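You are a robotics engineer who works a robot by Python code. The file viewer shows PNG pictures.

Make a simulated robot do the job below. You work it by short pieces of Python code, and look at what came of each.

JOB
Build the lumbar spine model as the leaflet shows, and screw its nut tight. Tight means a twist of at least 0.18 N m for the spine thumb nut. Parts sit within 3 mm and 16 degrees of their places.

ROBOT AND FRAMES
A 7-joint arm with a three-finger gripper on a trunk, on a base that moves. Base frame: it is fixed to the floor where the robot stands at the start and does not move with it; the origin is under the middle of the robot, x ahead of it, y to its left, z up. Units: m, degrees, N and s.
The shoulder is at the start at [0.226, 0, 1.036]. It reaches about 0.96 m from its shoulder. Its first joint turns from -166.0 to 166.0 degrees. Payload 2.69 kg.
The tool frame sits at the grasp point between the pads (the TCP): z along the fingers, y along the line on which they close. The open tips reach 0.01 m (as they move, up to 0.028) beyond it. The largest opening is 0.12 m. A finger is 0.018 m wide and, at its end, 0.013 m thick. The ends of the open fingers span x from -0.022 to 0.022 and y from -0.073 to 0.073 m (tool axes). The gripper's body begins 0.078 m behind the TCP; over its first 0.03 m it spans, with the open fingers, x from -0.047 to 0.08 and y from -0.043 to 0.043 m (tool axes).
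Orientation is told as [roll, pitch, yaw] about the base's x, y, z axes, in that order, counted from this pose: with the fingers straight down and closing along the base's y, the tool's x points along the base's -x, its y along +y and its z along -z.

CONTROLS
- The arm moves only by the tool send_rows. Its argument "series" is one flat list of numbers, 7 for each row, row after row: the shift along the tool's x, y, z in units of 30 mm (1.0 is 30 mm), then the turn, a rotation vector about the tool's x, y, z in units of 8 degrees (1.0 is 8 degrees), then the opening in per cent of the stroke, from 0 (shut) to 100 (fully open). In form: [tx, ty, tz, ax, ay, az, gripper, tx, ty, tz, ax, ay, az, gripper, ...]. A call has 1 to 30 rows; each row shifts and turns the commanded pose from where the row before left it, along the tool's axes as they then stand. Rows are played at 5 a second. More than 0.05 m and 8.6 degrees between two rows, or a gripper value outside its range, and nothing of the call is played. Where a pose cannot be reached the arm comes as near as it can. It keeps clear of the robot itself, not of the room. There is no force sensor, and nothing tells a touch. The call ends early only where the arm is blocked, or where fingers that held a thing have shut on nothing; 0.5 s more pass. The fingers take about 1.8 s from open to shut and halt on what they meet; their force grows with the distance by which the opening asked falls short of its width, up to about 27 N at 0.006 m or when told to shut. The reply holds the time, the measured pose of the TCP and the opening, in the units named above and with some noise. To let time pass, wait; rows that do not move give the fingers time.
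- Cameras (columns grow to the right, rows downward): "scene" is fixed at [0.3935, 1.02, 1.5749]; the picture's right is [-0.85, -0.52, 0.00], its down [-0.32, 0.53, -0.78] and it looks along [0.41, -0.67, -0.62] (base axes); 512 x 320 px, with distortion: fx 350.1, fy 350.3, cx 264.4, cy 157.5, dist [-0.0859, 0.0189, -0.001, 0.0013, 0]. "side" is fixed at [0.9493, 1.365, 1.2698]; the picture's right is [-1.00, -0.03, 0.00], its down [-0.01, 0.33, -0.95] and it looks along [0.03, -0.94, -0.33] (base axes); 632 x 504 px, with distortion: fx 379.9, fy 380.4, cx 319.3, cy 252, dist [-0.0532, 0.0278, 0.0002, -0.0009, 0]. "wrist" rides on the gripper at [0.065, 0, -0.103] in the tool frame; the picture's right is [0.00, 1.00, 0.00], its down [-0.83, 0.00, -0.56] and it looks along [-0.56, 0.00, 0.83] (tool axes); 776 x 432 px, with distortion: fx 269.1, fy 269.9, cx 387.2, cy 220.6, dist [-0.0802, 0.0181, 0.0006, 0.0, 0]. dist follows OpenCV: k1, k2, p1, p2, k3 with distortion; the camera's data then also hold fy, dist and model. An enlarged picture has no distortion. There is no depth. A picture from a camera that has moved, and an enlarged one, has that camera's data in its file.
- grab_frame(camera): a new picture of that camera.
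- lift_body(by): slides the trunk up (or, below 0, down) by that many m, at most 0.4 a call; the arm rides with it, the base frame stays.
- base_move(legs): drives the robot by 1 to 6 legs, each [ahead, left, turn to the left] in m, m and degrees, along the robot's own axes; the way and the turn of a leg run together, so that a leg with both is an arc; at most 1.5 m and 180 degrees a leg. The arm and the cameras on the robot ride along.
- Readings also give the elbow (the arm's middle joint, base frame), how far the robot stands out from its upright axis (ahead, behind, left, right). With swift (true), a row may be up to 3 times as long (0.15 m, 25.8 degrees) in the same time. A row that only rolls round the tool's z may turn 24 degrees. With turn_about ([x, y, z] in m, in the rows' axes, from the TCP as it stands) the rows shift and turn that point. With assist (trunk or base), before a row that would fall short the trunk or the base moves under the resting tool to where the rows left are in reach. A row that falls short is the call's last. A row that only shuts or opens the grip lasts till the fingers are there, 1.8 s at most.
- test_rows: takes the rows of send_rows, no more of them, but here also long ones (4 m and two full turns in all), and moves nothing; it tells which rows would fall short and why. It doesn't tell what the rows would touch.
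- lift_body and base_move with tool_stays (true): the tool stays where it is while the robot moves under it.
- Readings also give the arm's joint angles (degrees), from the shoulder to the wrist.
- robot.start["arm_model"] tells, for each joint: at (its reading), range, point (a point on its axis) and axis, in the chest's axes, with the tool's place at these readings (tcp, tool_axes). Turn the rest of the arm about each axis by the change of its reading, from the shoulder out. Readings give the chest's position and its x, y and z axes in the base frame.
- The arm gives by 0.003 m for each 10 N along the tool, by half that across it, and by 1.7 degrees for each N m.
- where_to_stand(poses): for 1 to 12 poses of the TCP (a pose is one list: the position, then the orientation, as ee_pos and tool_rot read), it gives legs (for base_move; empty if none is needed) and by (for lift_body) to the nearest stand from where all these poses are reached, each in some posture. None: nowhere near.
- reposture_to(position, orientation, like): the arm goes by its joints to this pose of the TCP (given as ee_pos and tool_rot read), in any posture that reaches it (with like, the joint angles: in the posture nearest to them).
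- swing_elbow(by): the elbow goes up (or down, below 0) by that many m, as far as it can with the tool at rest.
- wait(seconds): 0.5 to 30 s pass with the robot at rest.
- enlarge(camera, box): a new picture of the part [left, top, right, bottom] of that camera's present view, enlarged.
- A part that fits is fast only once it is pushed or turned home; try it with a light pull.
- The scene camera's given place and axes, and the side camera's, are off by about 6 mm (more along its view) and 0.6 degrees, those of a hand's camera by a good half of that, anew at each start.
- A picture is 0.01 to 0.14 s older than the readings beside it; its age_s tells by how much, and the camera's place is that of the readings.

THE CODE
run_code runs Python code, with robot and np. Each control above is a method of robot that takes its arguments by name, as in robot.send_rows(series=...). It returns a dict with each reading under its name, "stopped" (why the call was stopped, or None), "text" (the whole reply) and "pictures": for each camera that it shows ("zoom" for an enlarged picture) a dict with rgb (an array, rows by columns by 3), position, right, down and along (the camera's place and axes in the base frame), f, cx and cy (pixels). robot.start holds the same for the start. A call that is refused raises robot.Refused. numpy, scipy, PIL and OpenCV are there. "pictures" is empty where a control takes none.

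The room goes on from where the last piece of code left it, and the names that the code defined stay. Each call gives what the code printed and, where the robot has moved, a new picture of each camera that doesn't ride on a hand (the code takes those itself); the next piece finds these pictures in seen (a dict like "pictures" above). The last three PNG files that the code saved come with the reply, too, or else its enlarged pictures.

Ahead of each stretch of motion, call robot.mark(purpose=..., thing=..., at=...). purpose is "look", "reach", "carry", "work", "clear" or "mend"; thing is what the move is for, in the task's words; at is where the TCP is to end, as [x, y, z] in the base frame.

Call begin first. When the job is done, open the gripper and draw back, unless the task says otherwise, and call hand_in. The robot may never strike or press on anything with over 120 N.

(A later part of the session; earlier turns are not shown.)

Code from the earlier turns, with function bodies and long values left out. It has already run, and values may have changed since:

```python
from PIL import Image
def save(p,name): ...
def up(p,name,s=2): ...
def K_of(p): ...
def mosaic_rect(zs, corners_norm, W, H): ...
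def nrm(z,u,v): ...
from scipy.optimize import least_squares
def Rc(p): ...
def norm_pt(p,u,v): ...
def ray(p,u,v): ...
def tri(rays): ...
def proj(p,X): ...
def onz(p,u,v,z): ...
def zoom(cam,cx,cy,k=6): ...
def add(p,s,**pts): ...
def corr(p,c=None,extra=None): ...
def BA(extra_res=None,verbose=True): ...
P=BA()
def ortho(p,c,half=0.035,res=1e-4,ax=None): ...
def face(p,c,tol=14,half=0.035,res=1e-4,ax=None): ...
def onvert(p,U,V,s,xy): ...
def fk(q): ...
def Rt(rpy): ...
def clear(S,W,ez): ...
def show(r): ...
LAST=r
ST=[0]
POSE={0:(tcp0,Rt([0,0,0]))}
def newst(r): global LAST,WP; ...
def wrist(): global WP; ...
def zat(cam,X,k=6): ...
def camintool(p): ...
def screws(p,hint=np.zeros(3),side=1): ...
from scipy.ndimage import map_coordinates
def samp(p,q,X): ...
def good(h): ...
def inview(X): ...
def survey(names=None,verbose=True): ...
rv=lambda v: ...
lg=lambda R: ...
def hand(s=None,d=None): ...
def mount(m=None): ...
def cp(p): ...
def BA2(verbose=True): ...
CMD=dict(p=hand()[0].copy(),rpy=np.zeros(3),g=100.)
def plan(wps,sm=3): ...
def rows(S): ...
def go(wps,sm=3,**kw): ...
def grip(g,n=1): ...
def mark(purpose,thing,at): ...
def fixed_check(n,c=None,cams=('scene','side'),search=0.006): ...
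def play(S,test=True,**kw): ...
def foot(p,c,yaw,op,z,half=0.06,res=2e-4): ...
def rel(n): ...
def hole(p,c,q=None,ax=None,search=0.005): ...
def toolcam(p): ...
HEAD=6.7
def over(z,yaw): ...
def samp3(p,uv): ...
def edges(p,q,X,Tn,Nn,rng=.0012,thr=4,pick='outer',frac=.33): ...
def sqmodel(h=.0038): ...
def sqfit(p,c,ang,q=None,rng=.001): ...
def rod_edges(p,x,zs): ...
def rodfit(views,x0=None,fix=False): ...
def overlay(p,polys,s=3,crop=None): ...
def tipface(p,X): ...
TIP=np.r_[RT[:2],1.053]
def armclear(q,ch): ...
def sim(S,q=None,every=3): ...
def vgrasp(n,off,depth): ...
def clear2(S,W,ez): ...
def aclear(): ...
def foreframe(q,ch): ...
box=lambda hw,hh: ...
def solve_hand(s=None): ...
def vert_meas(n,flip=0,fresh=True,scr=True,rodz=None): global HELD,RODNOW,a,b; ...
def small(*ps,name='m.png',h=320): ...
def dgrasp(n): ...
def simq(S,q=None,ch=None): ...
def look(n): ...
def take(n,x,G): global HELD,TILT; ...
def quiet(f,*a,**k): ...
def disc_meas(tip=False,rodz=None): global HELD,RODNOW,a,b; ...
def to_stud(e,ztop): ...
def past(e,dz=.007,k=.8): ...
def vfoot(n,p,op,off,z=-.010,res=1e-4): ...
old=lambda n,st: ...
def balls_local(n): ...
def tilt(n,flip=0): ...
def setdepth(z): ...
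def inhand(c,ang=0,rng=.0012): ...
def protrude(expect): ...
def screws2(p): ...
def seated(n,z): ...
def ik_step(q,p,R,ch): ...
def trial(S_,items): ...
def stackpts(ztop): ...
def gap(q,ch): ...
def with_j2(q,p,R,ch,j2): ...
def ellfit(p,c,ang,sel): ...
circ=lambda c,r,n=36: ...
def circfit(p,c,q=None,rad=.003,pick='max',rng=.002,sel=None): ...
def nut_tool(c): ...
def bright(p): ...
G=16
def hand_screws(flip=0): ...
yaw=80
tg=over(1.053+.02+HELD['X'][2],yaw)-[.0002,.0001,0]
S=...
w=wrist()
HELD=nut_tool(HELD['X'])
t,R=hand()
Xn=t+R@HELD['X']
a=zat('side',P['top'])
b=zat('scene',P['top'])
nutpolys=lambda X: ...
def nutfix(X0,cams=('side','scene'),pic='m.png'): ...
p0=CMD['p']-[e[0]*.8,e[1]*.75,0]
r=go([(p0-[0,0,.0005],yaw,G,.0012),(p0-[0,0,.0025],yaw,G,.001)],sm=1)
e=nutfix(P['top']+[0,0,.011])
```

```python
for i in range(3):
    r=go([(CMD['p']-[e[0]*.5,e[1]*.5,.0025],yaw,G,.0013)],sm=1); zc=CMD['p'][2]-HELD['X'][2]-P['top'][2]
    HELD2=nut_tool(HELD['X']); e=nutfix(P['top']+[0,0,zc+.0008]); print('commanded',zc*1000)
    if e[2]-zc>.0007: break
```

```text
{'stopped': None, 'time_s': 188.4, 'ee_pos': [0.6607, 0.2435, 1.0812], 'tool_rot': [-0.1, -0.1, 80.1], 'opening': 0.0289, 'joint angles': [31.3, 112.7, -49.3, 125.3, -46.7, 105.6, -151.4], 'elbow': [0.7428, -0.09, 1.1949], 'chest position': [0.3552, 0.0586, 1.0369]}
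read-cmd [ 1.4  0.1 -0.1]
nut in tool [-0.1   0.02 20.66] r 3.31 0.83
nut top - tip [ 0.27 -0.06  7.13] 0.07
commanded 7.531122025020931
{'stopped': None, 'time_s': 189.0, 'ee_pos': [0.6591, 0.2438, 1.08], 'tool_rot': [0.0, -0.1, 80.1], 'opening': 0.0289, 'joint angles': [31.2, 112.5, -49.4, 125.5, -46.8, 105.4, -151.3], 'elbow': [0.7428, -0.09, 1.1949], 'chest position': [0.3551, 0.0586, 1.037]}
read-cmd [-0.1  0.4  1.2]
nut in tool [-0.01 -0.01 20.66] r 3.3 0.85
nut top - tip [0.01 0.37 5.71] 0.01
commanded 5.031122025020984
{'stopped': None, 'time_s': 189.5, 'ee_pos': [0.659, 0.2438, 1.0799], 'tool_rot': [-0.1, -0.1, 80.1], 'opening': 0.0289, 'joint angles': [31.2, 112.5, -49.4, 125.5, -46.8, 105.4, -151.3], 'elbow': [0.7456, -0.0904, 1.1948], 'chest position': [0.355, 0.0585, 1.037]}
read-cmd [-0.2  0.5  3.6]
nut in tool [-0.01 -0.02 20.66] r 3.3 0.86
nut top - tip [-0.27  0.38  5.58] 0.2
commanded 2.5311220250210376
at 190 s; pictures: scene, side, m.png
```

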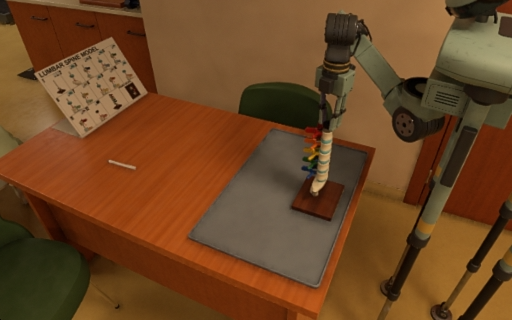

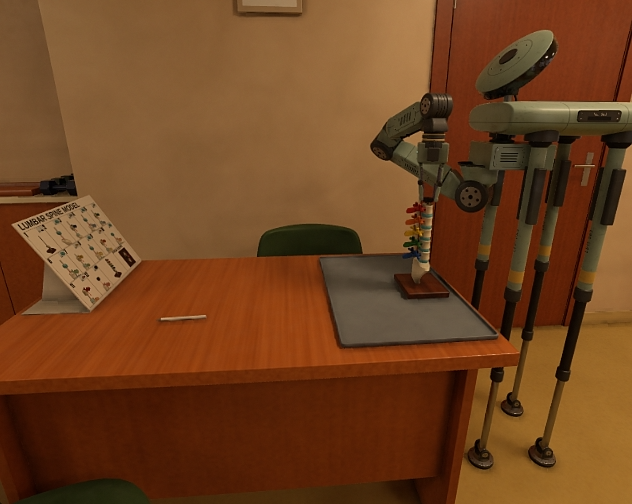

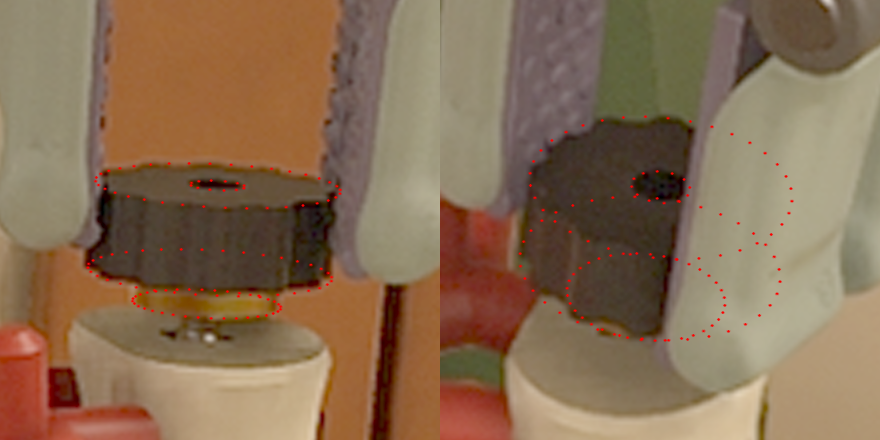

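```python
def roll(deg,step=20):
    n=int(np.ceil(abs(deg)/step)); w=np.r_[.5,np.ones(max(n-1,0)),.5] if n>1 else np.ones(1); w=w/w.sum()*deg
    ser=[float(v) for d in w for v in(0,0,0,0,0,-d/8,CMD['g'])]
    t=robot.test_rows(series=ser); assert 'every row is in reach' in t['text'],t['text']
    r=robot.send_rows(series=ser); CMD['rpy']=CMD['rpy']+[0,0,deg]; newst(r); show(r); print('yaw cmd',(CMD['rpy'][2]+180)%360-180,'read-cmd',((np.array(r['ee_pos'])-CMD['p'])*1000).round(1))
    if r['stopped']: print(r['text']); raise RuntimeError(r['stopped'])
    return r
def lobes(h):
    """phase of the nut's 12 lobes in the tool frame, from its far rim"""
    p=h['p'];q=toolcam(p); an=np.radians(np.arange(120,240,1.)); rr=np.linspace(.0137,.0148,6)
    X=h['X']+np.stack([np.outer(np.cos(an),rr),np.outer(np.sin(an),rr),np.zeros((len(an),6))],-1)
    v=samp3(p,proj(q,X.reshape(-1,3)).reshape(len(an),6,2)); ref=samp3(p,proj(q,h['X']+.012*np.c_[np.cos(an),np.sin(an),0*an])[:,None])
    f=-np.minimum(np.linalg.norm(v-ref,axis=2),25).mean(1); f-=f.mean(); c=(f*np.exp(12j*an)).mean(); return round(float(np.degrees(np.angle(c))/12),2),round(float(abs(c)),1)
SREF=zat('scene',[.66,.245,.785],5)
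def stand_shift():
    p=zat('scene',[.66,.245,.785],5); A=rv([0,0,np.radians(HEAD)]); c=np.r_[TIP[:2],.7675]; X=[];T=[];N=[]
    for s in np.linspace(-.055,.055,23): X.append([s,.08,0]);T.append([1,0,0]);N.append([0,1,0])
    for s in np.linspace(-.02,.07,19): X.append([.065,s,.0175]);T.append([0,1,0]);N.append([1,0,0])
    X,T,N=[np.array(v,float)@A.T for v in(X,T,N)];X=X+c; q=cp(p)
    u0,un,k0=edges(SREF,cp(SREF),X,T,N,.004,pick='max'); u1,_,k1=edges(p,q,X,T,N,.004,pick='max'); ok=k0&k1; d=((u1-u0)*un).sum(1)
    s=least_squares(lambda x:(((proj(q,(X-c)@rv([0,0,x[2]]).T+c+[x[0],x[1],0])-proj(q,X))*un).sum(1)-d)[ok],np.zeros(3),loss='soft_l1',f_scale=.3,x_scale=[1e-3,1e-3,1e-2])
    print('stand shift mm',(s.x[:2]*1000).round(2),'turn',round(np.degrees(s.x[2]),2),ok.sum(),round(float(np.median(abs(s.fun))),2)); return np.degrees(s.x[2])
print('lobes',lobes(HELD2))
mark('work','spine thumb nut',CMD['p'])
go([(CMD['p']+[0,-.0002,.0017],yaw,G,.002)],sm=1)
roll(-165)
HELD2=nut_tool(HELD['X']); print('lobes',lobes(HELD2)); e=nutfix(P['top']+[0,0,.005]); stand_shift()
```

```text
lobes (0.93, 6.1)
{'stopped': None, 'time_s': 189.9, 'ee_pos': [0.6591, 0.2438, 1.0799], 'tool_rot': [0.0, -0.1, 80.1], 'opening': 0.0289, 'joint angles': [31.2, 112.5, -49.4, 125.5, -46.8, 105.5, -151.3], 'elbow': [0.7456, -0.0904, 1.1948], 'chest position': [0.3551, 0.0585, 1.0369]}
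read-cmd [-0.1  0.7  1.9]
{'stopped': None, 'time_s': 192.3, 'ee_pos': [0.6589, 0.244, 1.0795], 'tool_rot': [0.2, 0.0, -84.7], 'opening': 0.0289, 'joint angles': [36.1, 117.9, -51.0, 125.6, -44.3, 100.4, 8.5], 'elbow': [0.7193, -0.0977, 1.2264], 'chest position': [0.3552, 0.0586, 1.0371]}
yaw cmd -85.0 read-cmd [-0.3  0.9  1.5]
nut in tool [ 0.02 -0.01 20.66] r 3.31 0.62
lobes (0.66, 6.3)
nut top - tip [-0.26 -0.11  5.15] 0.11
stand shift mm [-0.01 -0.01] turn -0.03 42 0.03
at 192 s; pictures: scene, side, m.png
```

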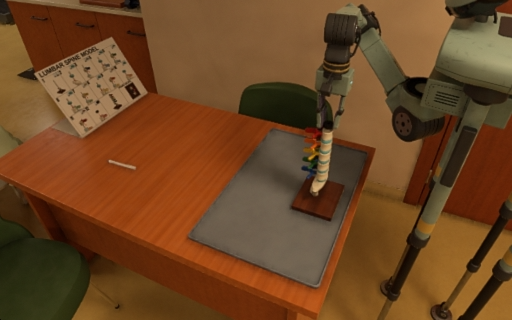

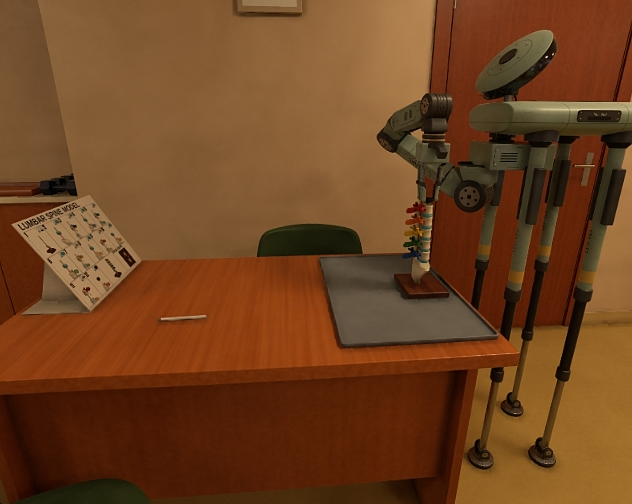

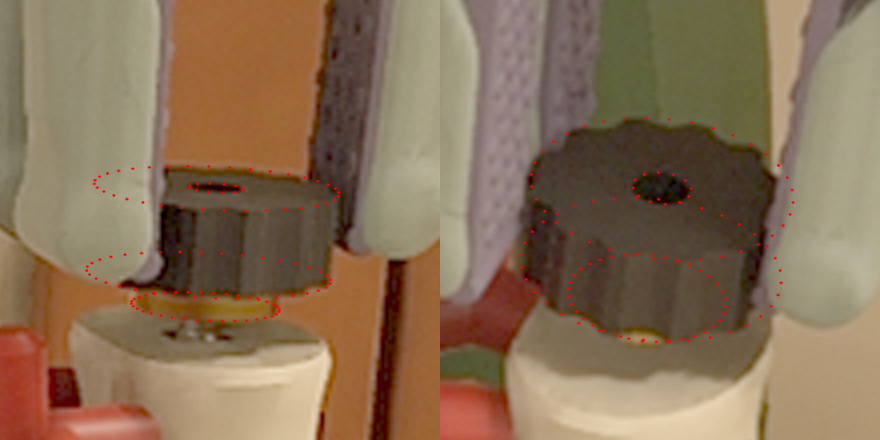

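```python
def roll(deg,step=22,dz=0):
    n=int(np.ceil(max(abs(deg)-16,0)/step)); w=np.sign(deg)*(np.r_[8,np.full(n,(abs(deg)-16)/n),8] if n and step>8 else np.full(int(np.ceil(abs(deg)/min(step,8))),1.)); w=w/w.sum()*deg
    R=np.array([(0,0,0,0,0,-d/8,CMD['g']) for d in w],float); R[0,2]=R[-1,2]=-dz/2/.03
    ser=[float(v) for v in R.ravel()]
    t=robot.test_rows(series=ser); assert 'every row is in reach' in t['text'],t['text']
    r=robot.send_rows(series=ser); CMD['rpy']=CMD['rpy']+[0,0,deg]; CMD['p']=CMD['p']+[0,0,dz]; newst(r)
    print('t',r['time_s'],'rot',r['tool_rot'],'cmd',round((CMD['rpy'][2]+180)%360-180,1),'q',r['joint angles'],'open',r['opening'],'read-cmd',((np.array(r['ee_pos'])-CMD['p'])*1000).round(1))
    if r['stopped']: print(r['text']); raise RuntimeError(r['stopped'])
    return r
roll(-135); HELD2=nut_tool(HELD['X']); print('lobes',lobes(HELD2))
grip(35)
roll(300); e=nutfix(P['top']+[0,0,.0047]); stand_shift()
print('commanded',(CMD['p'][2]-P['top'][2])*1000); h=nut_tool(np.r_[0,0,CMD['p'][2]-P['top'][2]-e[2]]); print('lobes',lobes(h))
```

```text
t 194.2 rot [-0.2, 0.4, 140.0] cmd 140.0 q [36.7, 118.8, -51.1, 125.6, -44.1, 99.9, 143.3] open 0.0289 read-cmd [0.1 0.5 1.1]
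nut in tool [ 0.06 -0.03 20.66] r 3.31 0.78
lobes (-0.2, 5.5)
{'stopped': None, 'time_s': 195.1, 'ee_pos': [0.6584, 0.2433, 1.0766], 'tool_rot': [0.2, 0.3, 140.2], 'opening': 0.042, 'joint angles': [36.7, 118.7, -51.2, 125.7, -43.9, 99.9, 143.1], 'elbow': [0.7137, -0.1044, 1.2251], 'chest position': [0.3547, 0.0579, 1.0361]}
read-cmd [-0.8  0.2 -1.4]
t 198.5 rot [-0.1, 0.0, 80.2] cmd 80.0 q [26.6, 107.7, -47.6, 125.6, -48.6, 110.3, -146.7] open 0.042 read-cmd [0.7 0.7 1. ]
nut top - tip [-0.1   0.28  4.88] 0.0
stand shift mm [-0.03 -0.01] turn -0.0 42 0.03
commanded 24.89059076225031
nut in tool [-0.46 -0.27 20.01] r 3.31 0.76
lobes (0.57, 6.4)
at 199 s; pictures: scene, side, m.png
```

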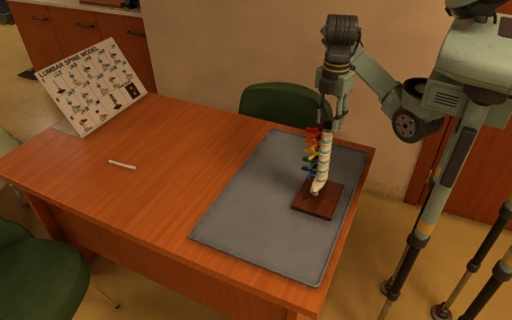

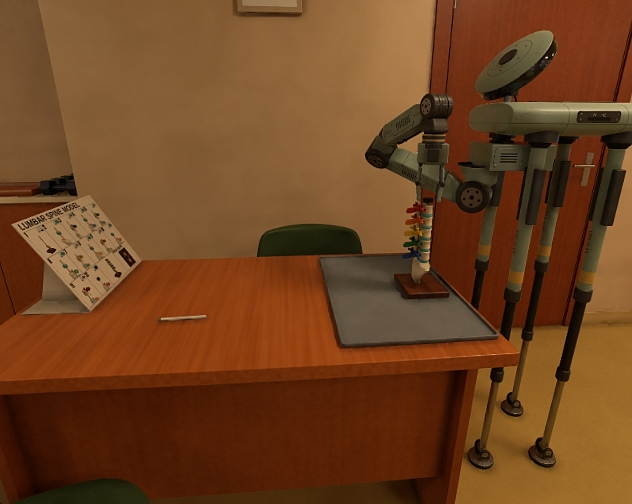

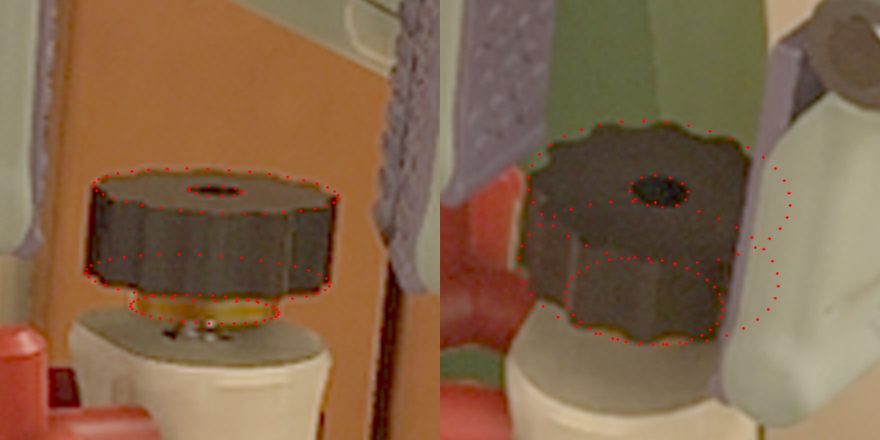

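```python
def stroke(deg=300):
    global e
    grip(G); h0=nut_tool(np.r_[0,0,CMD['p'][2]-P['top'][2]-e[2]]); l0=lobes(h0)
    roll(-deg,dz=-deg/360*.001); h=nut_tool(h0['X']); print('lobes',l0,lobes(h)); stand_shift()
    grip(35); roll(deg); e=nutfix(P['top']+[0,0,e[2]-deg/360*.001])
stroke(); stroke()
a=zat('side',P['top']);b=zat('scene',P['top'])
sq=sqmodel()[0]@rv([0,0,np.radians(HEAD)]).T
Image.fromarray(np.hstack([overlay(bright(a),[],10,400),overlay(bright(a),[np.r_[P['top'][:2],1.0395]+sq,circ(P['top']+e-[0,0,.015],.009)],10,400)])[300:]).save('a.png')
```

```text
{'stopped': None, 'time_s': 199.5, 'ee_pos': [0.6613, 0.2428, 1.0787], 'tool_rot': [-0.2, 0.0, 80.2], 'opening': 0.0287, 'joint angles': [26.6, 107.7, -47.6, 125.6, -48.7, 110.4, -146.8], 'elbow': [0.7653, -0.069, 1.1675], 'chest position': [0.3551, 0.0572, 1.0349]}
read-cmd [ 2.1 -0.3  0.7]
nut in tool [-0.53  0.48 20.01] r 3.3 0.79
t 202.9 rot [-0.1, 0.0, 139.9] cmd 140.0 q [37.5, 119.2, -51.4, 125.7, -43.9, 99.0, 142.6] open 0.0287 read-cmd [ 1.   1.7 -0.1]
nut in tool [-0.48  0.49 20.01] r 3.31 0.75
lobes (1.07, 6.2) (0.03, 5.2)
stand shift mm [-0.04 -0.02] turn 0.01 42 0.03
{'stopped': None, 'time_s': 203.6, 'ee_pos': [0.6595, 0.2428, 1.0761], 'tool_rot': [-0.1, 0.1, 140.3], 'opening': 0.0415, 'joint angles': [37.5, 119.1, -51.3, 125.9, -43.8, 99.0, 142.3], 'elbow': [0.7123, -0.1074, 1.2316], 'chest position': [0.3545, 0.058, 1.0352]}
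read-cmd [ 0.3 -0.3 -1. ]
t 207.1 rot [0.2, 0.1, 80.5] cmd 80.0 q [27.3, 108.4, -48.2, 125.6, -48.4, 109.4, -147.8] open 0.0415 read-cmd [-0.7  0.4 -1.2]
nut top - tip [-0.09 -0.11  3.88] 0.18
{'stopped': None, 'time_s': 208.0, 'ee_pos': [0.6589, 0.2431, 1.0761], 'tool_rot': [0.1, 0.1, 80.5], 'opening': 0.0289, 'joint angles': [27.3, 108.3, -48.2, 125.6, -48.5, 109.5, -147.8], 'elbow': [0.7647, -0.0702, 1.1726], 'chest position': [0.3544, 0.0577, 1.0361]}
read-cmd [-0.3  0.  -1. ]
nut in tool [-0.56  0.51 20.17] r 3.32 0.81
t 211.4 rot [-0.1, 0.1, 140.0] cmd 140.0 q [35.7, 117.4, -51.1, 125.9, -44.8, 100.6, 144.4] open 0.0289 read-cmd [1.4 1.2 0.3]
nut in tool [-0.48  0.55 20.17] r 3.32 0.76
lobes (1.37, 6.4) (0.46, 5.4)
stand shift mm [-0.08 -0.04] turn -0.03 42 0.06
{'stopped': None, 'time_s': 212.1, 'ee_pos': [0.6585, 0.2436, 1.0766], 'tool_rot': [-0.1, 0.1, 140.4], 'opening': 0.0421, 'joint angles': [35.8, 117.3, -50.9, 126.0, -44.8, 100.6, 144.1], 'elbow': [0.7211, -0.1002, 1.22], 'chest position': [0.3548, 0.059, 1.0362]}
read-cmd [-0.7  0.5  0.3]
t 215.5 rot [0.0, -0.2, 80.2] cmd 80.0 q [25.9, 106.6, -47.4, 125.9, -49.2, 110.9, -146.0] open 0.0421 read-cmd [ 0.8  1.2 -0.3]
nut top - tip [-0.16 -0.34  2.94] 0.21
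at 215 s; pictures: scene, side, m.png, a.png
```

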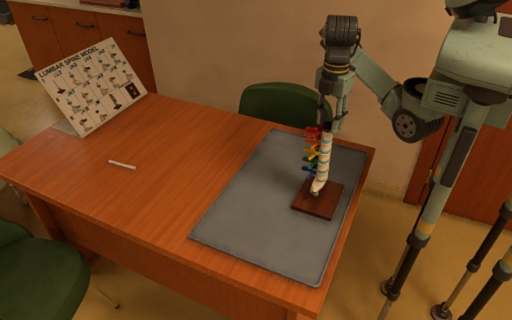

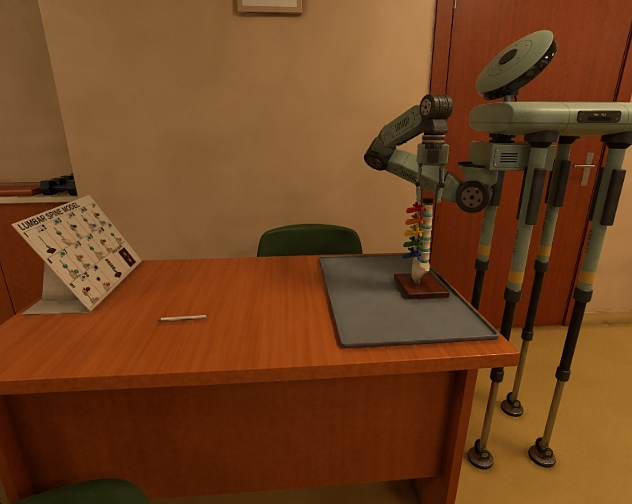

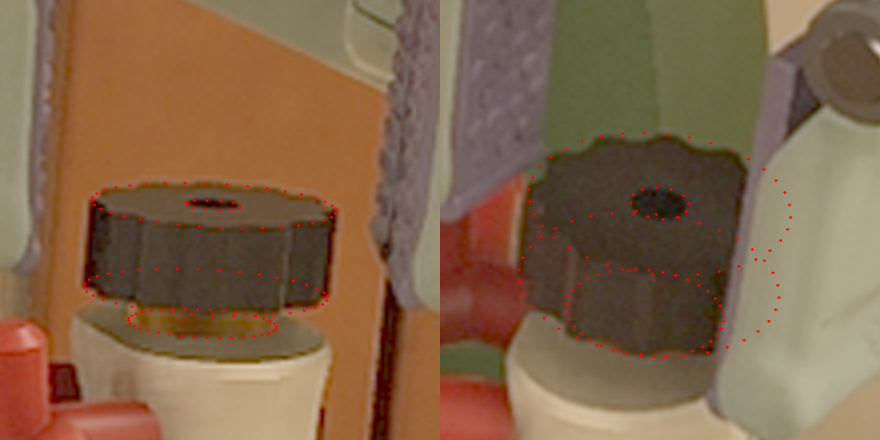

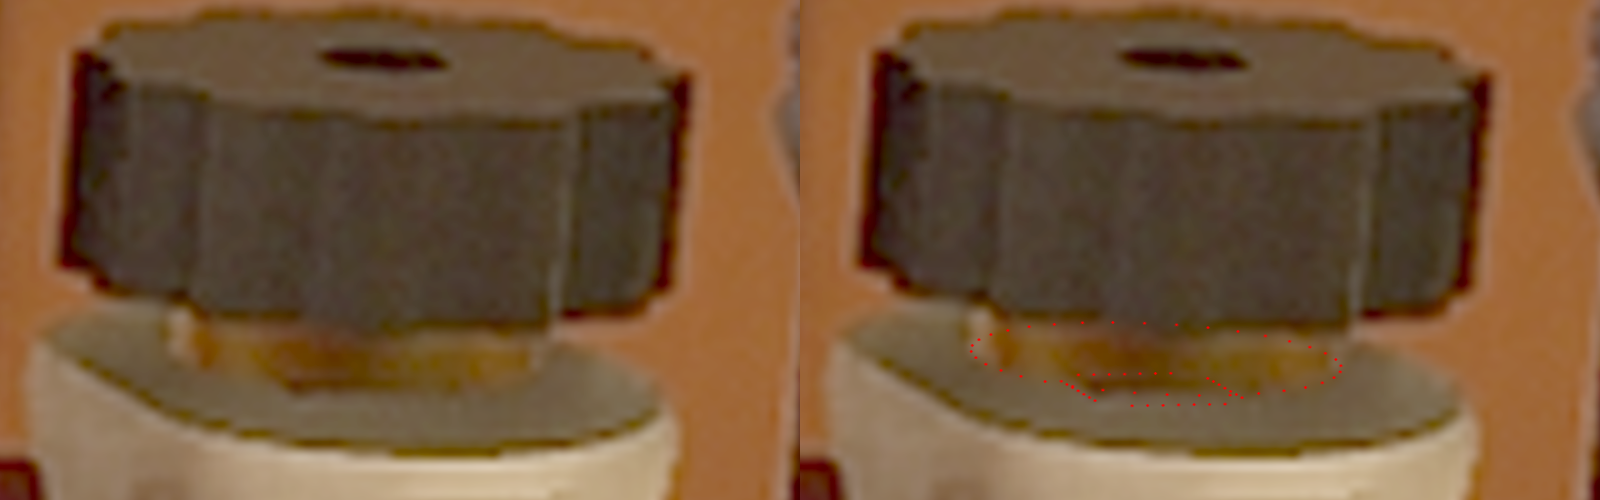

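```python
grip(G); h0=nut_tool(np.r_[0,0,CMD['p'][2]-P['top'][2]-e[2]]); lprev=lobes(h0)[0]; print(lprev)
def tcheck():
    global lprev,h
    h=nut_tool(h0['X']); l=lobes(h); d=(l[0]-lprev+15)%30-15; lprev=l[0]; s=stand_shift(); print('lobes',l,'slip',round(d,2)); return d,s
roll(-150,dz=-.0005); d,s=tcheck()
while abs(d)<1.5 and abs(s)<.5 and CMD['rpy'][2]>-215:
    roll(-20,step=7); d,s=tcheck()
small(bright(h['p']),bright(zat('side',P['top'])),h=432)
```

```text
{'stopped': None, 'time_s': 216.2, 'ee_pos': [0.6599, 0.2443, 1.0761], 'tool_rot': [-0.1, -0.2, 80.3], 'opening': 0.0287, 'joint angles': [25.9, 106.5, -47.4, 125.9, -49.3, 110.9, -146.0], 'elbow': [0.7693, -0.0683, 1.1601], 'chest position': [0.3548, 0.059, 1.036]}
read-cmd [ 0.7  1.2 -0.2]
nut in tool [-0.48 -0.05 20.28] r 3.31 0.75
1.77
t 218.4 rot [0.0, 0.0, -69.7] cmd -70.0 q [35.2, 116.7, -51.0, 126.0, -45.1, 101.0, -5.4] open 0.0287 read-cmd [0.4 0.9 0. ]
nut in tool [ 0.92 -0.1  20.28] r 1.97 0.93
stand shift mm [-0.07 -0.05] turn -0.02 42 0.06
lobes (0.98, 1.1) slip -0.79
t 219.4 rot [0.0, -0.1, -89.6] cmd -90.0 q [34.2, 115.8, -50.8, 125.8, -45.5, 102.0, 15.5] open 0.0287 read-cmd [0.5 1.  0. ]
nut in tool [ 0.89 -0.09 20.28] r 1.97 0.93
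stand shift mm [-0.07 -0.05] turn -0.02 42 0.06
lobes (1.73, 0.9) slip 0.75
t 220.4 rot [0.0, 0.0, -109.8] cmd -110.0 q [36.1, 117.7, -51.2, 125.9, -44.6, 100.2, 33.7] open 0.0287 read-cmd [ 0.6  0.9 -0.1]
nut in tool [ 0.89 -0.1  20.28] r 1.97 0.95
stand shift mm [-0.06 -0.06] turn -0.02 42 0.07
lobes (0.05, 1.0) slip -1.68
at 220 s; pictures: scene, side, m.png
```

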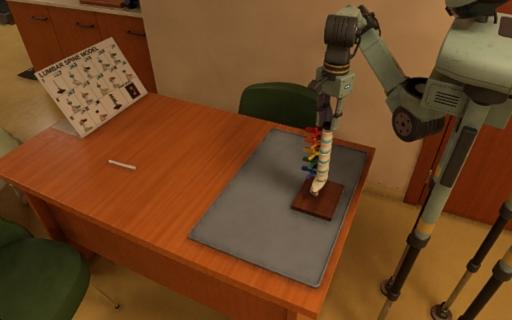

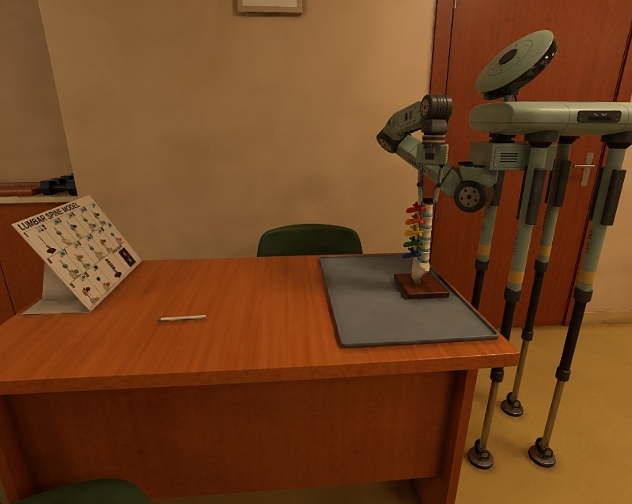

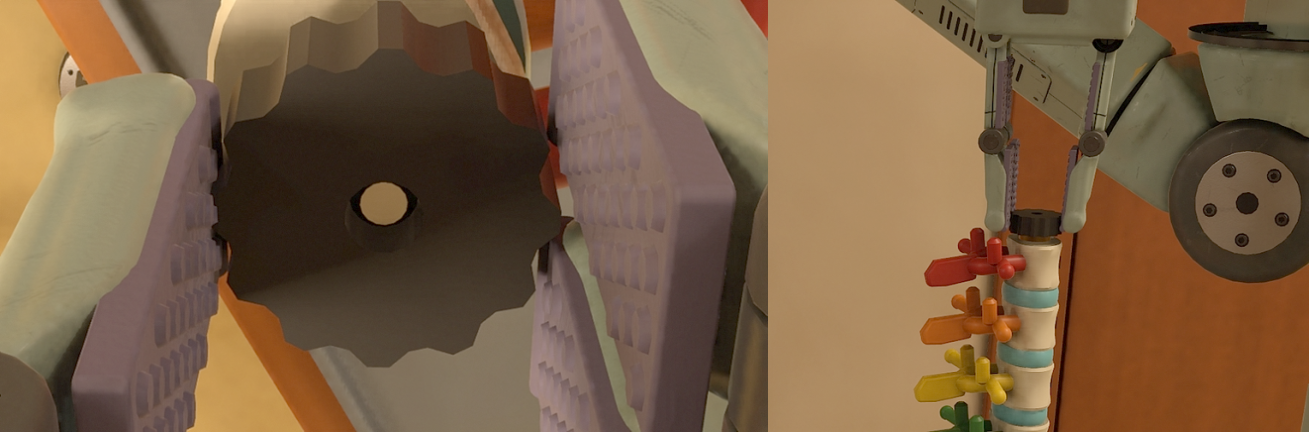

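```python
def tcheck():
    global lprev,h
    t,R=hand(); p=zat('wrist',t+R@h0['X']); h=dict(X=h0['X'],p=p); l=lobes(h); d=(l[0]-lprev+15)%30-15; lprev=l[0]; s=stand_shift(); print('lobes',l,'slip',round(d,2)); return d,s
lprev=1.77; d,s=tcheck()
while abs(d)<2 and abs(s)<.5 and CMD['rpy'][2]>-215:
    roll(-20,step=7); d,s=tcheck()
small(bright(h['p']),bright(zat('side',P['top'])),h=432)
```

```text
stand shift mm [-0.06 -0.06] turn -0.04 42 0.05
lobes (1.7, 6.4) slip -0.07
t 221.3 rot [0.2, 0.2, -129.8] cmd -130.0 q [35.3, 116.8, -50.9, 125.9, -45.1, 101.0, 54.5] open 0.0287 read-cmd [ 0.4  0.8 -0.1]
stand shift mm [-0.07 -0.07] turn -0.02 42 0.07
lobes (1.74, 6.5) slip 0.04
t 222.2 rot [0.1, 0.1, -149.9] cmd -150.0 q [35.7, 117.3, -51.2, 126.0, -44.9, 100.5, 74.3] open 0.0287 read-cmd [ 0.7  0.7 -0.2]
stand shift mm [-0.09 -0.07] turn -0.02 42 0.07
lobes (1.79, 6.4) slip 0.05
t 223.1 rot [0.1, 0.1, -170.0] cmd -170.0 q [34.8, 116.3, -50.8, 125.8, -45.2, 101.6, 95.2] open 0.0287 read-cmd [ 0.7  0.7 -0.2]
stand shift mm [-0.07 -0.07] turn 0.0 42 0.07
lobes (1.78, 6.6) slip -0.01
t 224.4 rot [0.1, 0.1, 170.1] cmd 170.0 q [35.2, 116.8, -51.1, 125.9, -45.0, 101.1, 114.7] open 0.0287 read-cmd [ 0.7  0.6 -0.3]
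stand shift mm [-0.09 -0.08] turn -0.01 42 0.09
lobes (1.74, 6.7) slip -0.04
t 225.9 rot [0.1, 0.0, 150.2] cmd 150.0 q [35.6, 117.2, -51.1, 125.9, -44.8, 100.8, 134.3] open 0.0287 read-cmd [ 0.7  0.5 -0.3]
stand shift mm [-0.09 -0.07] turn -0.0 42 0.08
lobes (1.33, 5.5) slip -0.41
t 226.9 rot [0.2, 0.1, 130.4] cmd 130.0 q [37.4, 119.2, -51.6, 125.8, -43.7, 99.0, 152.1] open 0.0287 read-cmd [ 0.7  0.4 -0.4]
stand shift mm [-0.09 -0.08] turn -0.0 42 0.07
lobes (1.06, 6.1) slip -0.27
at 227 s; pictures: scene, side, m.png
```

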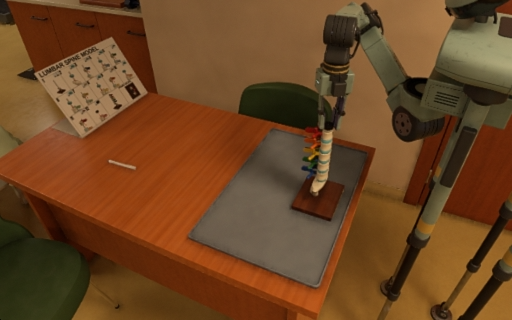

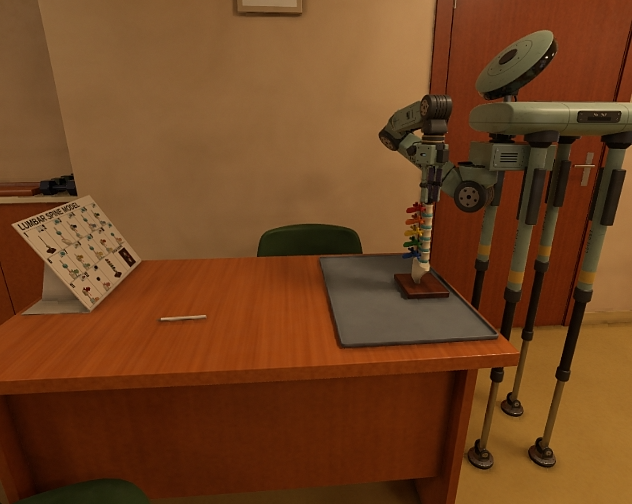

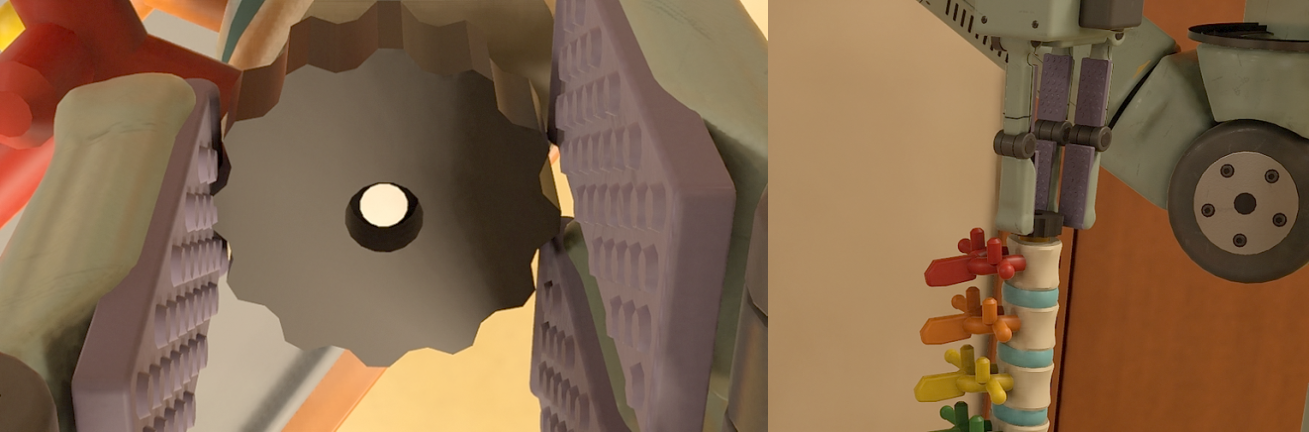

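```python
grip(35); roll(300); e=nutfix(P['top']+[0,0,.002]); stand_shift()
for n,z in (('yellow',.968),('orange',1.004),('red',1.04)): seated(n,z)
a=zat('side',P['top'])
Image.fromarray(np.hstack([overlay(bright(a),[],10,400),overlay(bright(a),[circ(np.r_[P['top'][:2],1.040],.009)],10,400)])[300:]).save('a.png')
```

```text
{'stopped': None, 'time_s': 228.2, 'ee_pos': [0.659, 0.2427, 1.0762], 'tool_rot': [0.2, 0.0, 130.4], 'opening': 0.0419, 'joint angles': [37.5, 119.3, -51.6, 125.8, -43.6, 99.0, 152.1], 'elbow': [0.7145, -0.1053, 1.2317], 'chest position': [0.3548, 0.0578, 1.0353]}
read-cmd [-0.2 -0.4  0.4]
t 231.6 rot [-0.1, 0.1, 70.4] cmd 70.0 q [27.3, 108.1, -48.2, 125.9, -48.7, 109.4, -137.5] open 0.0419 read-cmd [ 0.6  0.9 -0.3]
nut top - tip [-0.28 -0.31  2.22] 0.04
stand shift mm [-0.1  -0.07] turn -0.02 42 0.08
yellow top z 0.9679 heading 6.4 radius err 0.22 fit 0.41
orange top z 1.0037 heading 7.3 radius err -0.55 fit 0.59
red top z 1.0392 heading 6.6 radius err -0.25 fit 0.72
at 232 s; pictures: scene, side, m.png, a.png
```

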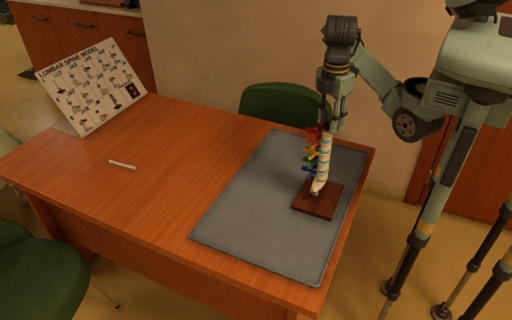

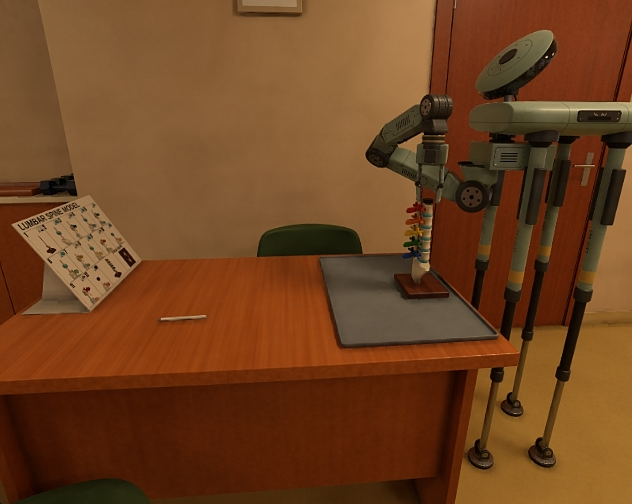

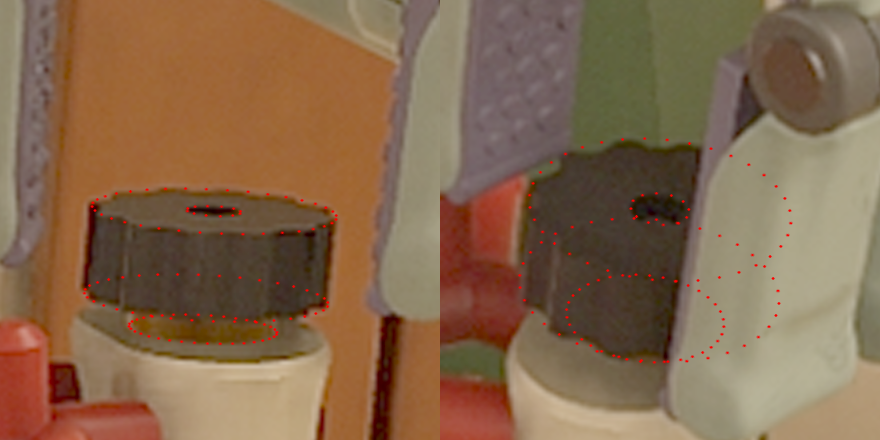

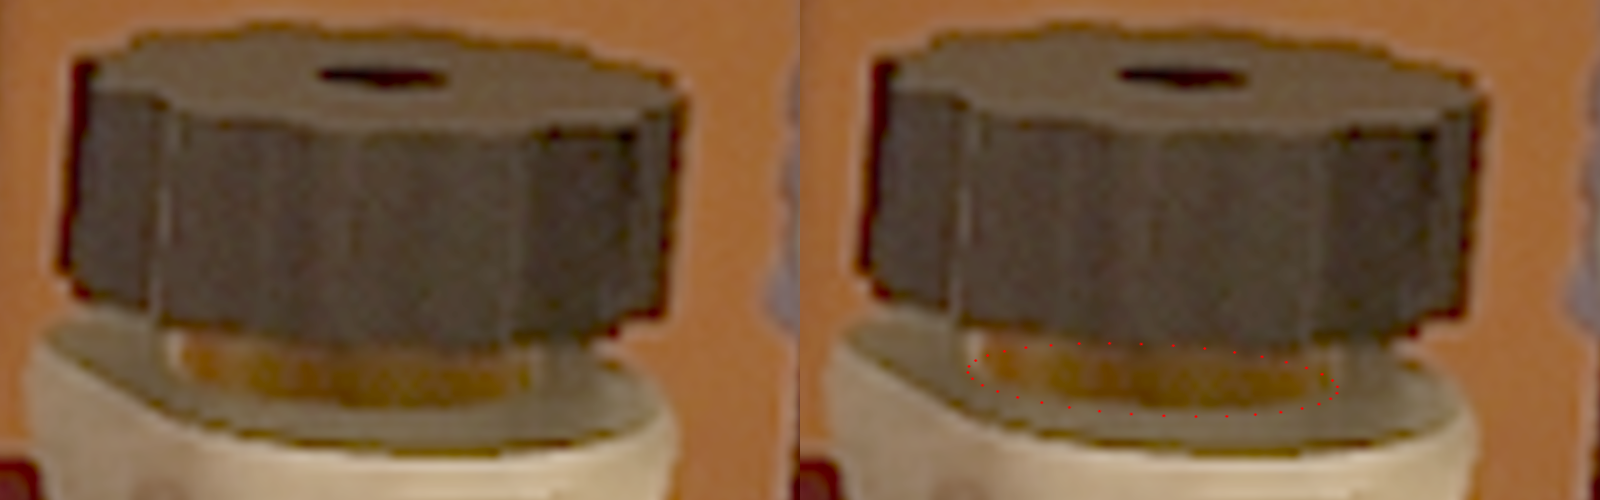

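```python
grip(G); t,R=hand(); c=np.r_[-.0005,0,CMD['p'][2]-P['top'][2]-e[2]]; p=zat('wrist',t+R@c)
h0=circfit(p,c,toolcam(p),rad=.0033,sel=np.arange(70,291,8),rng=.001,pick='outer'); print(h0['X'],h0['r'],h0['score']); lprev=lobes(h0)[0]; print(lobes(h0))
d=s=0
while abs(d)<2 and abs(s)<.5 and CMD['rpy'][2]>-100:
    roll(-20,step=7); d,s=tcheck()
small(bright(h0['p']),bright(h['p']),h=432)
```

```text
{'stopped': None, 'time_s': 232.6, 'ee_pos': [0.6599, 0.2438, 1.0756], 'tool_rot': [-0.2, 0.1, 70.4], 'opening': 0.0286, 'joint angles': [27.2, 108.1, -48.2, 125.9, -48.8, 109.5, -137.5], 'elbow': [0.7664, -0.0689, 1.1712], 'chest position': [0.3555, 0.0583, 1.0351]}
read-cmd [ 0.7  0.7 -0.2]
[-0.0001  0.0005  0.0205] 3.294771454846576 0.84
(1.94, 6.3)
t 233.6 rot [-0.2, 0.1, 50.1] cmd 50.0 q [31.6, 112.9, -49.9, 125.8, -46.8, 104.9, -121.7] open 0.0286 read-cmd [ 0.5  0.6 -0.3]
stand shift mm [-0.1  -0.07] turn -0.01 42 0.07
lobes (1.77, 6.2) slip -0.17
t 234.5 rot [-0.2, 0.1, 30.1] cmd 30.0 q [35.3, 116.9, -51.1, 125.9, -44.9, 101.1, -105.4] open 0.0286 read-cmd [ 0.4  0.6 -0.3]
stand shift mm [-0.11 -0.07] turn -0.01 42 0.09
lobes (1.97, 6.6) slip 0.2
t 235.4 rot [-0.2, 0.2, 9.8] cmd 10.0 q [34.4, 116.0, -50.7, 125.7, -45.2, 102.1, -84.3] open 0.0286 read-cmd [ 0.2  0.6 -0.4]
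stand shift mm [-0.09 -0.07] turn 0.0 42 0.09
lobes (1.67, 6.5) slip -0.3
t 236.3 rot [-0.2, 0.1, -9.9] cmd -10.0 q [36.2, 117.8, -51.3, 125.8, -44.3, 100.2, -66.4] open 0.0286 read-cmd [-0.5  0.9 -0.2]
stand shift mm [-0.12 -0.07] turn -0.02 42 0.09
lobes (1.57, 6.2) slip -0.1
t 237.2 rot [-0.2, 0.1, -29.9] cmd -30.0 q [35.3, 116.9, -51.0, 125.7, -44.7, 101.1, -45.4] open 0.0286 read-cmd [-0.6  1.  -0.3]
stand shift mm [-0.12 -0.07] turn -0.02 42 0.08
lobes (1.81, 6.4) slip 0.24
t 238.1 rot [-0.2, 0.2, -49.8] cmd -50.0 q [34.6, 115.8, -50.7, 125.8, -45.2, 101.8, -24.5] open 0.0286 read-cmd [-0.7  1.1 -0.3]
stand shift mm [-0.1  -0.07] turn -0.01 42 0.09
lobes (1.8, 6.5) slip -0.01
t 239.6 rot [-0.1, 0.1, -70.0] cmd -70.0 q [36.3, 117.9, -51.3, 125.8, -44.3, 100.0, -6.2] open 0.0286 read-cmd [-0.7  1.3 -0.4]
stand shift mm [-0.1  -0.08] turn -0.01 42 0.08
lobes (1.65, 6.5) slip -0.15
t 240.5 rot [-0.1, 0.0, -89.9] cmd -90.0 q [35.3, 116.8, -50.9, 125.7, -44.8, 101.0, 14.6] open 0.0286 read-cmd [-0.2  0.5  0.1]
stand shift mm [-0.09 -0.09] turn -0.02 42 0.05
lobes (1.55, 6.1) slip -0.1
t 241.4 rot [-0.1, 0.0, -109.8] cmd -110.0 q [35.8, 117.3, -51.0, 125.8, -44.6, 100.5, 34.1] open 0.0286 read-cmd [-0.1  0.7  0.1]
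stand shift mm [-0.1  -0.09] turn -0.03 42 0.08
lobes (1.67, 6.2) slip 0.12
at 241 s; pictures: scene, side, m.png
```

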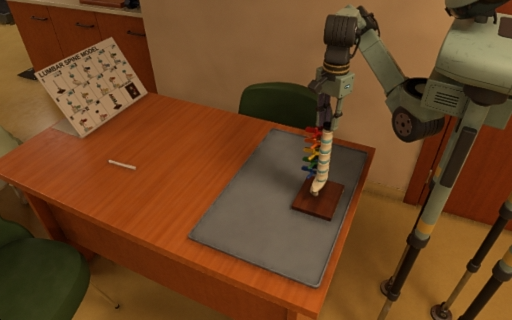

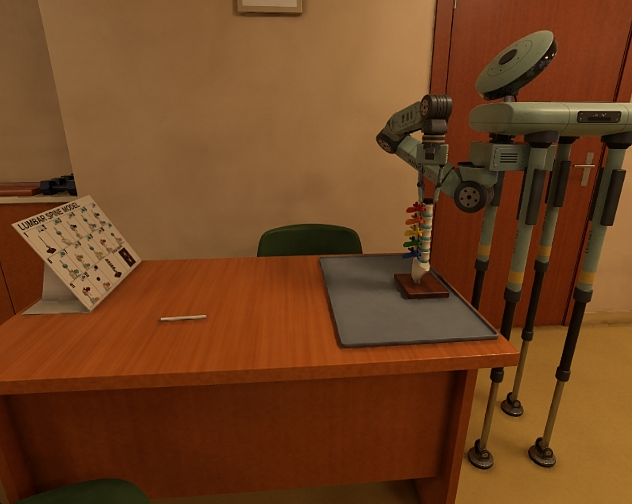

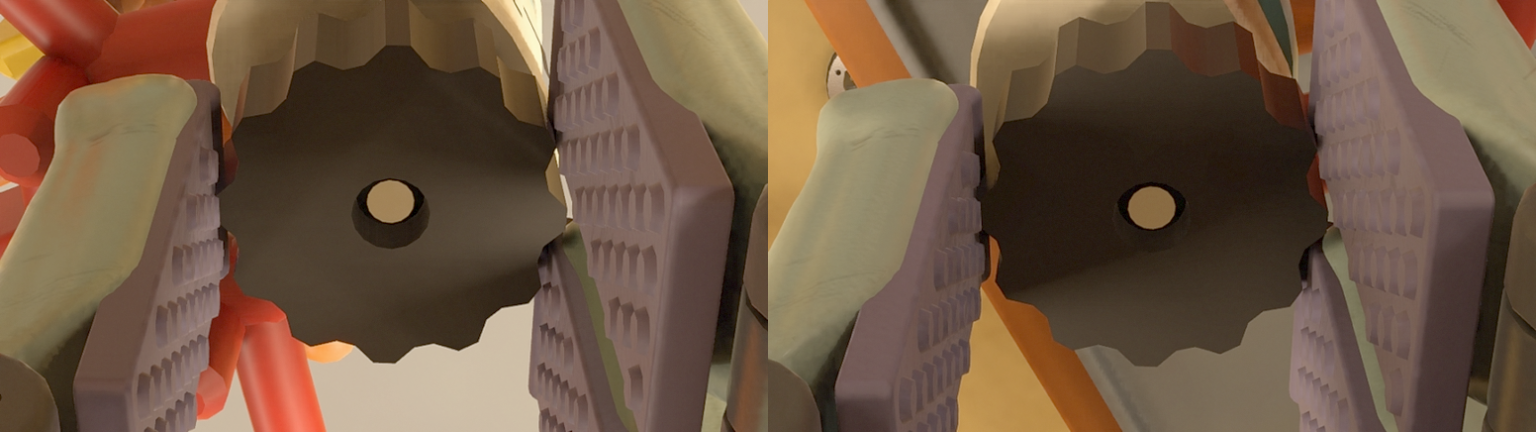

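```python
e=nutfix(P['top']+[0,0,.0017],pic='a.png')
while abs(d)<2 and abs(s)<.5 and CMD['rpy'][2]>-225:
    roll(-20,step=7); d,s=tcheck()
small(bright(h0['p']),bright(h['p']),h=432)
```

```text
nut top - tip [ 0.02 -0.12  1.86] 0.15
t 242.4 rot [-0.1, 0.1, -129.9] cmd -130.0 q [34.5, 115.8, -50.7, 126.0, -45.4, 101.8, 55.6] open 0.0286 read-cmd [0.1 0.6 0.1]
stand shift mm [-0.05 -0.11] turn -0.03 42 0.1
lobes (1.54, 6.1) slip -0.13
t 243.4 rot [-0.1, 0.1, -149.7] cmd -150.0 q [35.1, 116.5, -51.0, 126.0, -45.1, 101.1, 74.7] open 0.0286 read-cmd [0.3 0.7 0. ]
stand shift mm [-0.09 -0.11] turn -0.03 42 0.07
lobes (1.36, 6.1) slip -0.18
t 244.3 rot [-0.1, 0.0, -169.8] cmd -170.0 q [35.6, 116.9, -51.1, 126.0, -44.9, 100.7, 94.3] open 0.0286 read-cmd [0.4 0.5 0.8]
stand shift mm [-0.07 -0.11] turn -0.01 42 0.06
lobes (1.59, 5.9) slip 0.23
t 245.2 rot [0.0, 0.2, 170.4] cmd 170.0 q [34.8, 116.1, -50.7, 125.9, -45.3, 101.6, 114.9] open 0.0286 read-cmd [0.5 0.1 0.9]
stand shift mm [-0.06 -0.15] turn -0.05 42 0.08
lobes (1.16, 5.7) slip -0.43
t 246.2 rot [-0.1, 0.2, 150.3] cmd 150.0 q [36.2, 117.8, -51.3, 126.0, -44.7, 100.1, 133.6] open 0.0286 read-cmd [ 1.7 -0.3 -0.1]
stand shift mm [ 0.05 -0.21] turn -0.17 42 0.09
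lobes (-5.02, 6.0) slip -6.18
at 246 s; pictures: scene, side, a.png, m.png
```

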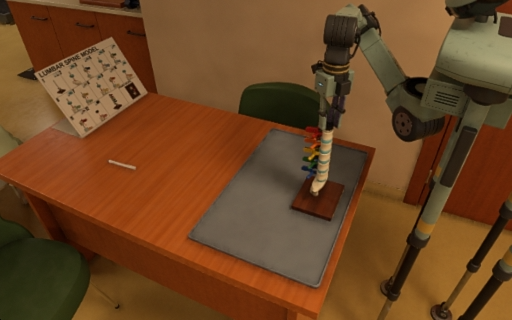

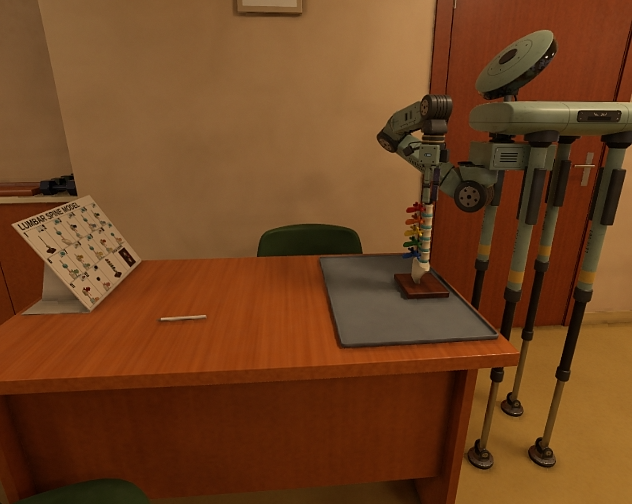

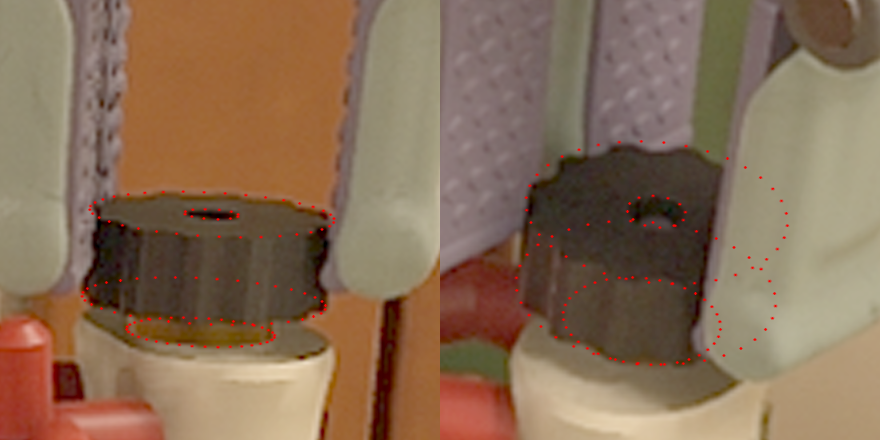

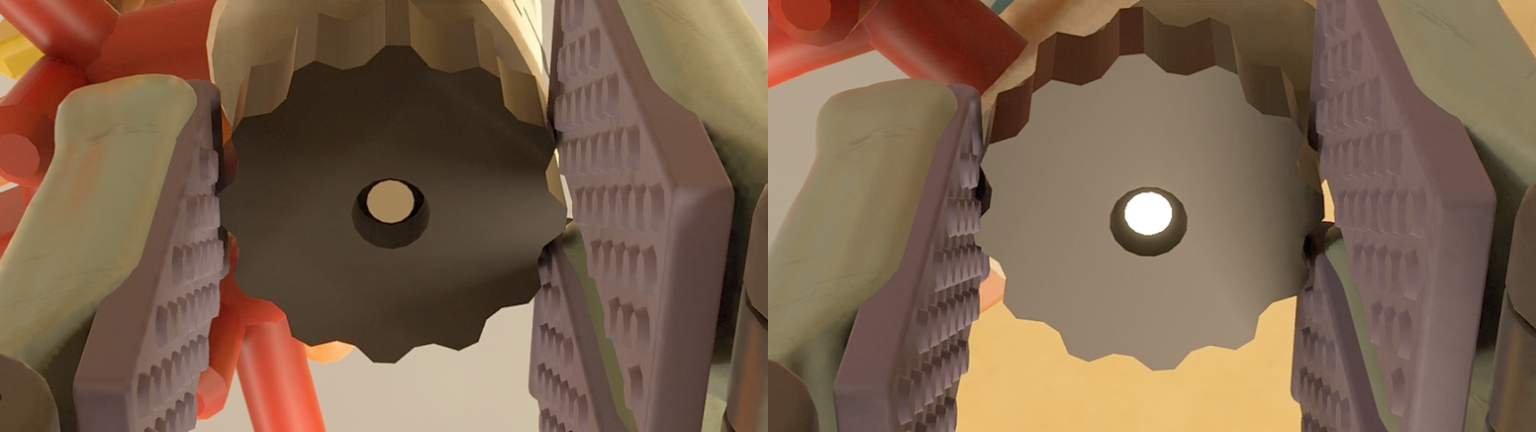

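```python
def tcheck():
    global lprev,h
    t,R=hand(); p=zat('wrist',t+R@h0['X']); h=circfit(p,h0['X'],toolcam(p),rad=.0033,sel=np.arange(70,291,8),rng=.001,pick='outer')
    l=lobes(h); d=(l[0]-lprev+24)%30-24; lprev=l[0]; s=stand_shift(); print('centre',(h['X']*1000).round(2),round(h['r'],2),'lobes',l,'slip',round(d,2)); return d,s
tcheck()
CMD['g']=0.
roll(-12,step=4); d,s=tcheck(); p1=h['p']
if d>-10.5 and abs(s)<3:
    roll(-12,step=4); d,s=tcheck()
small(bright(p1),bright(h['p']),h=432)
```

```text
stand shift mm [ 0.06 -0.2 ] turn -0.13 42 0.09
centre [-0.48  0.22 20.5 ] 3.3 lobes (-5.79, 6.3) slip -0.77
t 247.2 rot [0.0, 0.5, 138.6] cmd 138.0 q [36.4, 118.3, -51.3, 125.8, -44.5, 100.1, 145.1] open 0.0284 read-cmd [ 1.3 -0.6 -0.1]
stand shift mm [ 0.08 -0.2 ] turn -0.16 42 0.07
centre [-0.63 -0.02 20.5 ] 3.3 lobes (-9.24, 6.3) slip -3.45
t 248.0 rot [0.2, 0.4, 126.8] cmd 126.0 q [38.7, 120.8, -51.9, 125.9, -43.1, 97.8, 154.4] open 0.029 read-cmd [ 1.3 -0.8 -0.1]
stand shift mm [ 0.06 -0.2 ] turn -0.13 42 0.08
centre [-0.75 -0.05 20.5 ] 3.3 lobes (-11.18, 5.8) slip -1.94
at 248 s; pictures: scene, side, m.png
```

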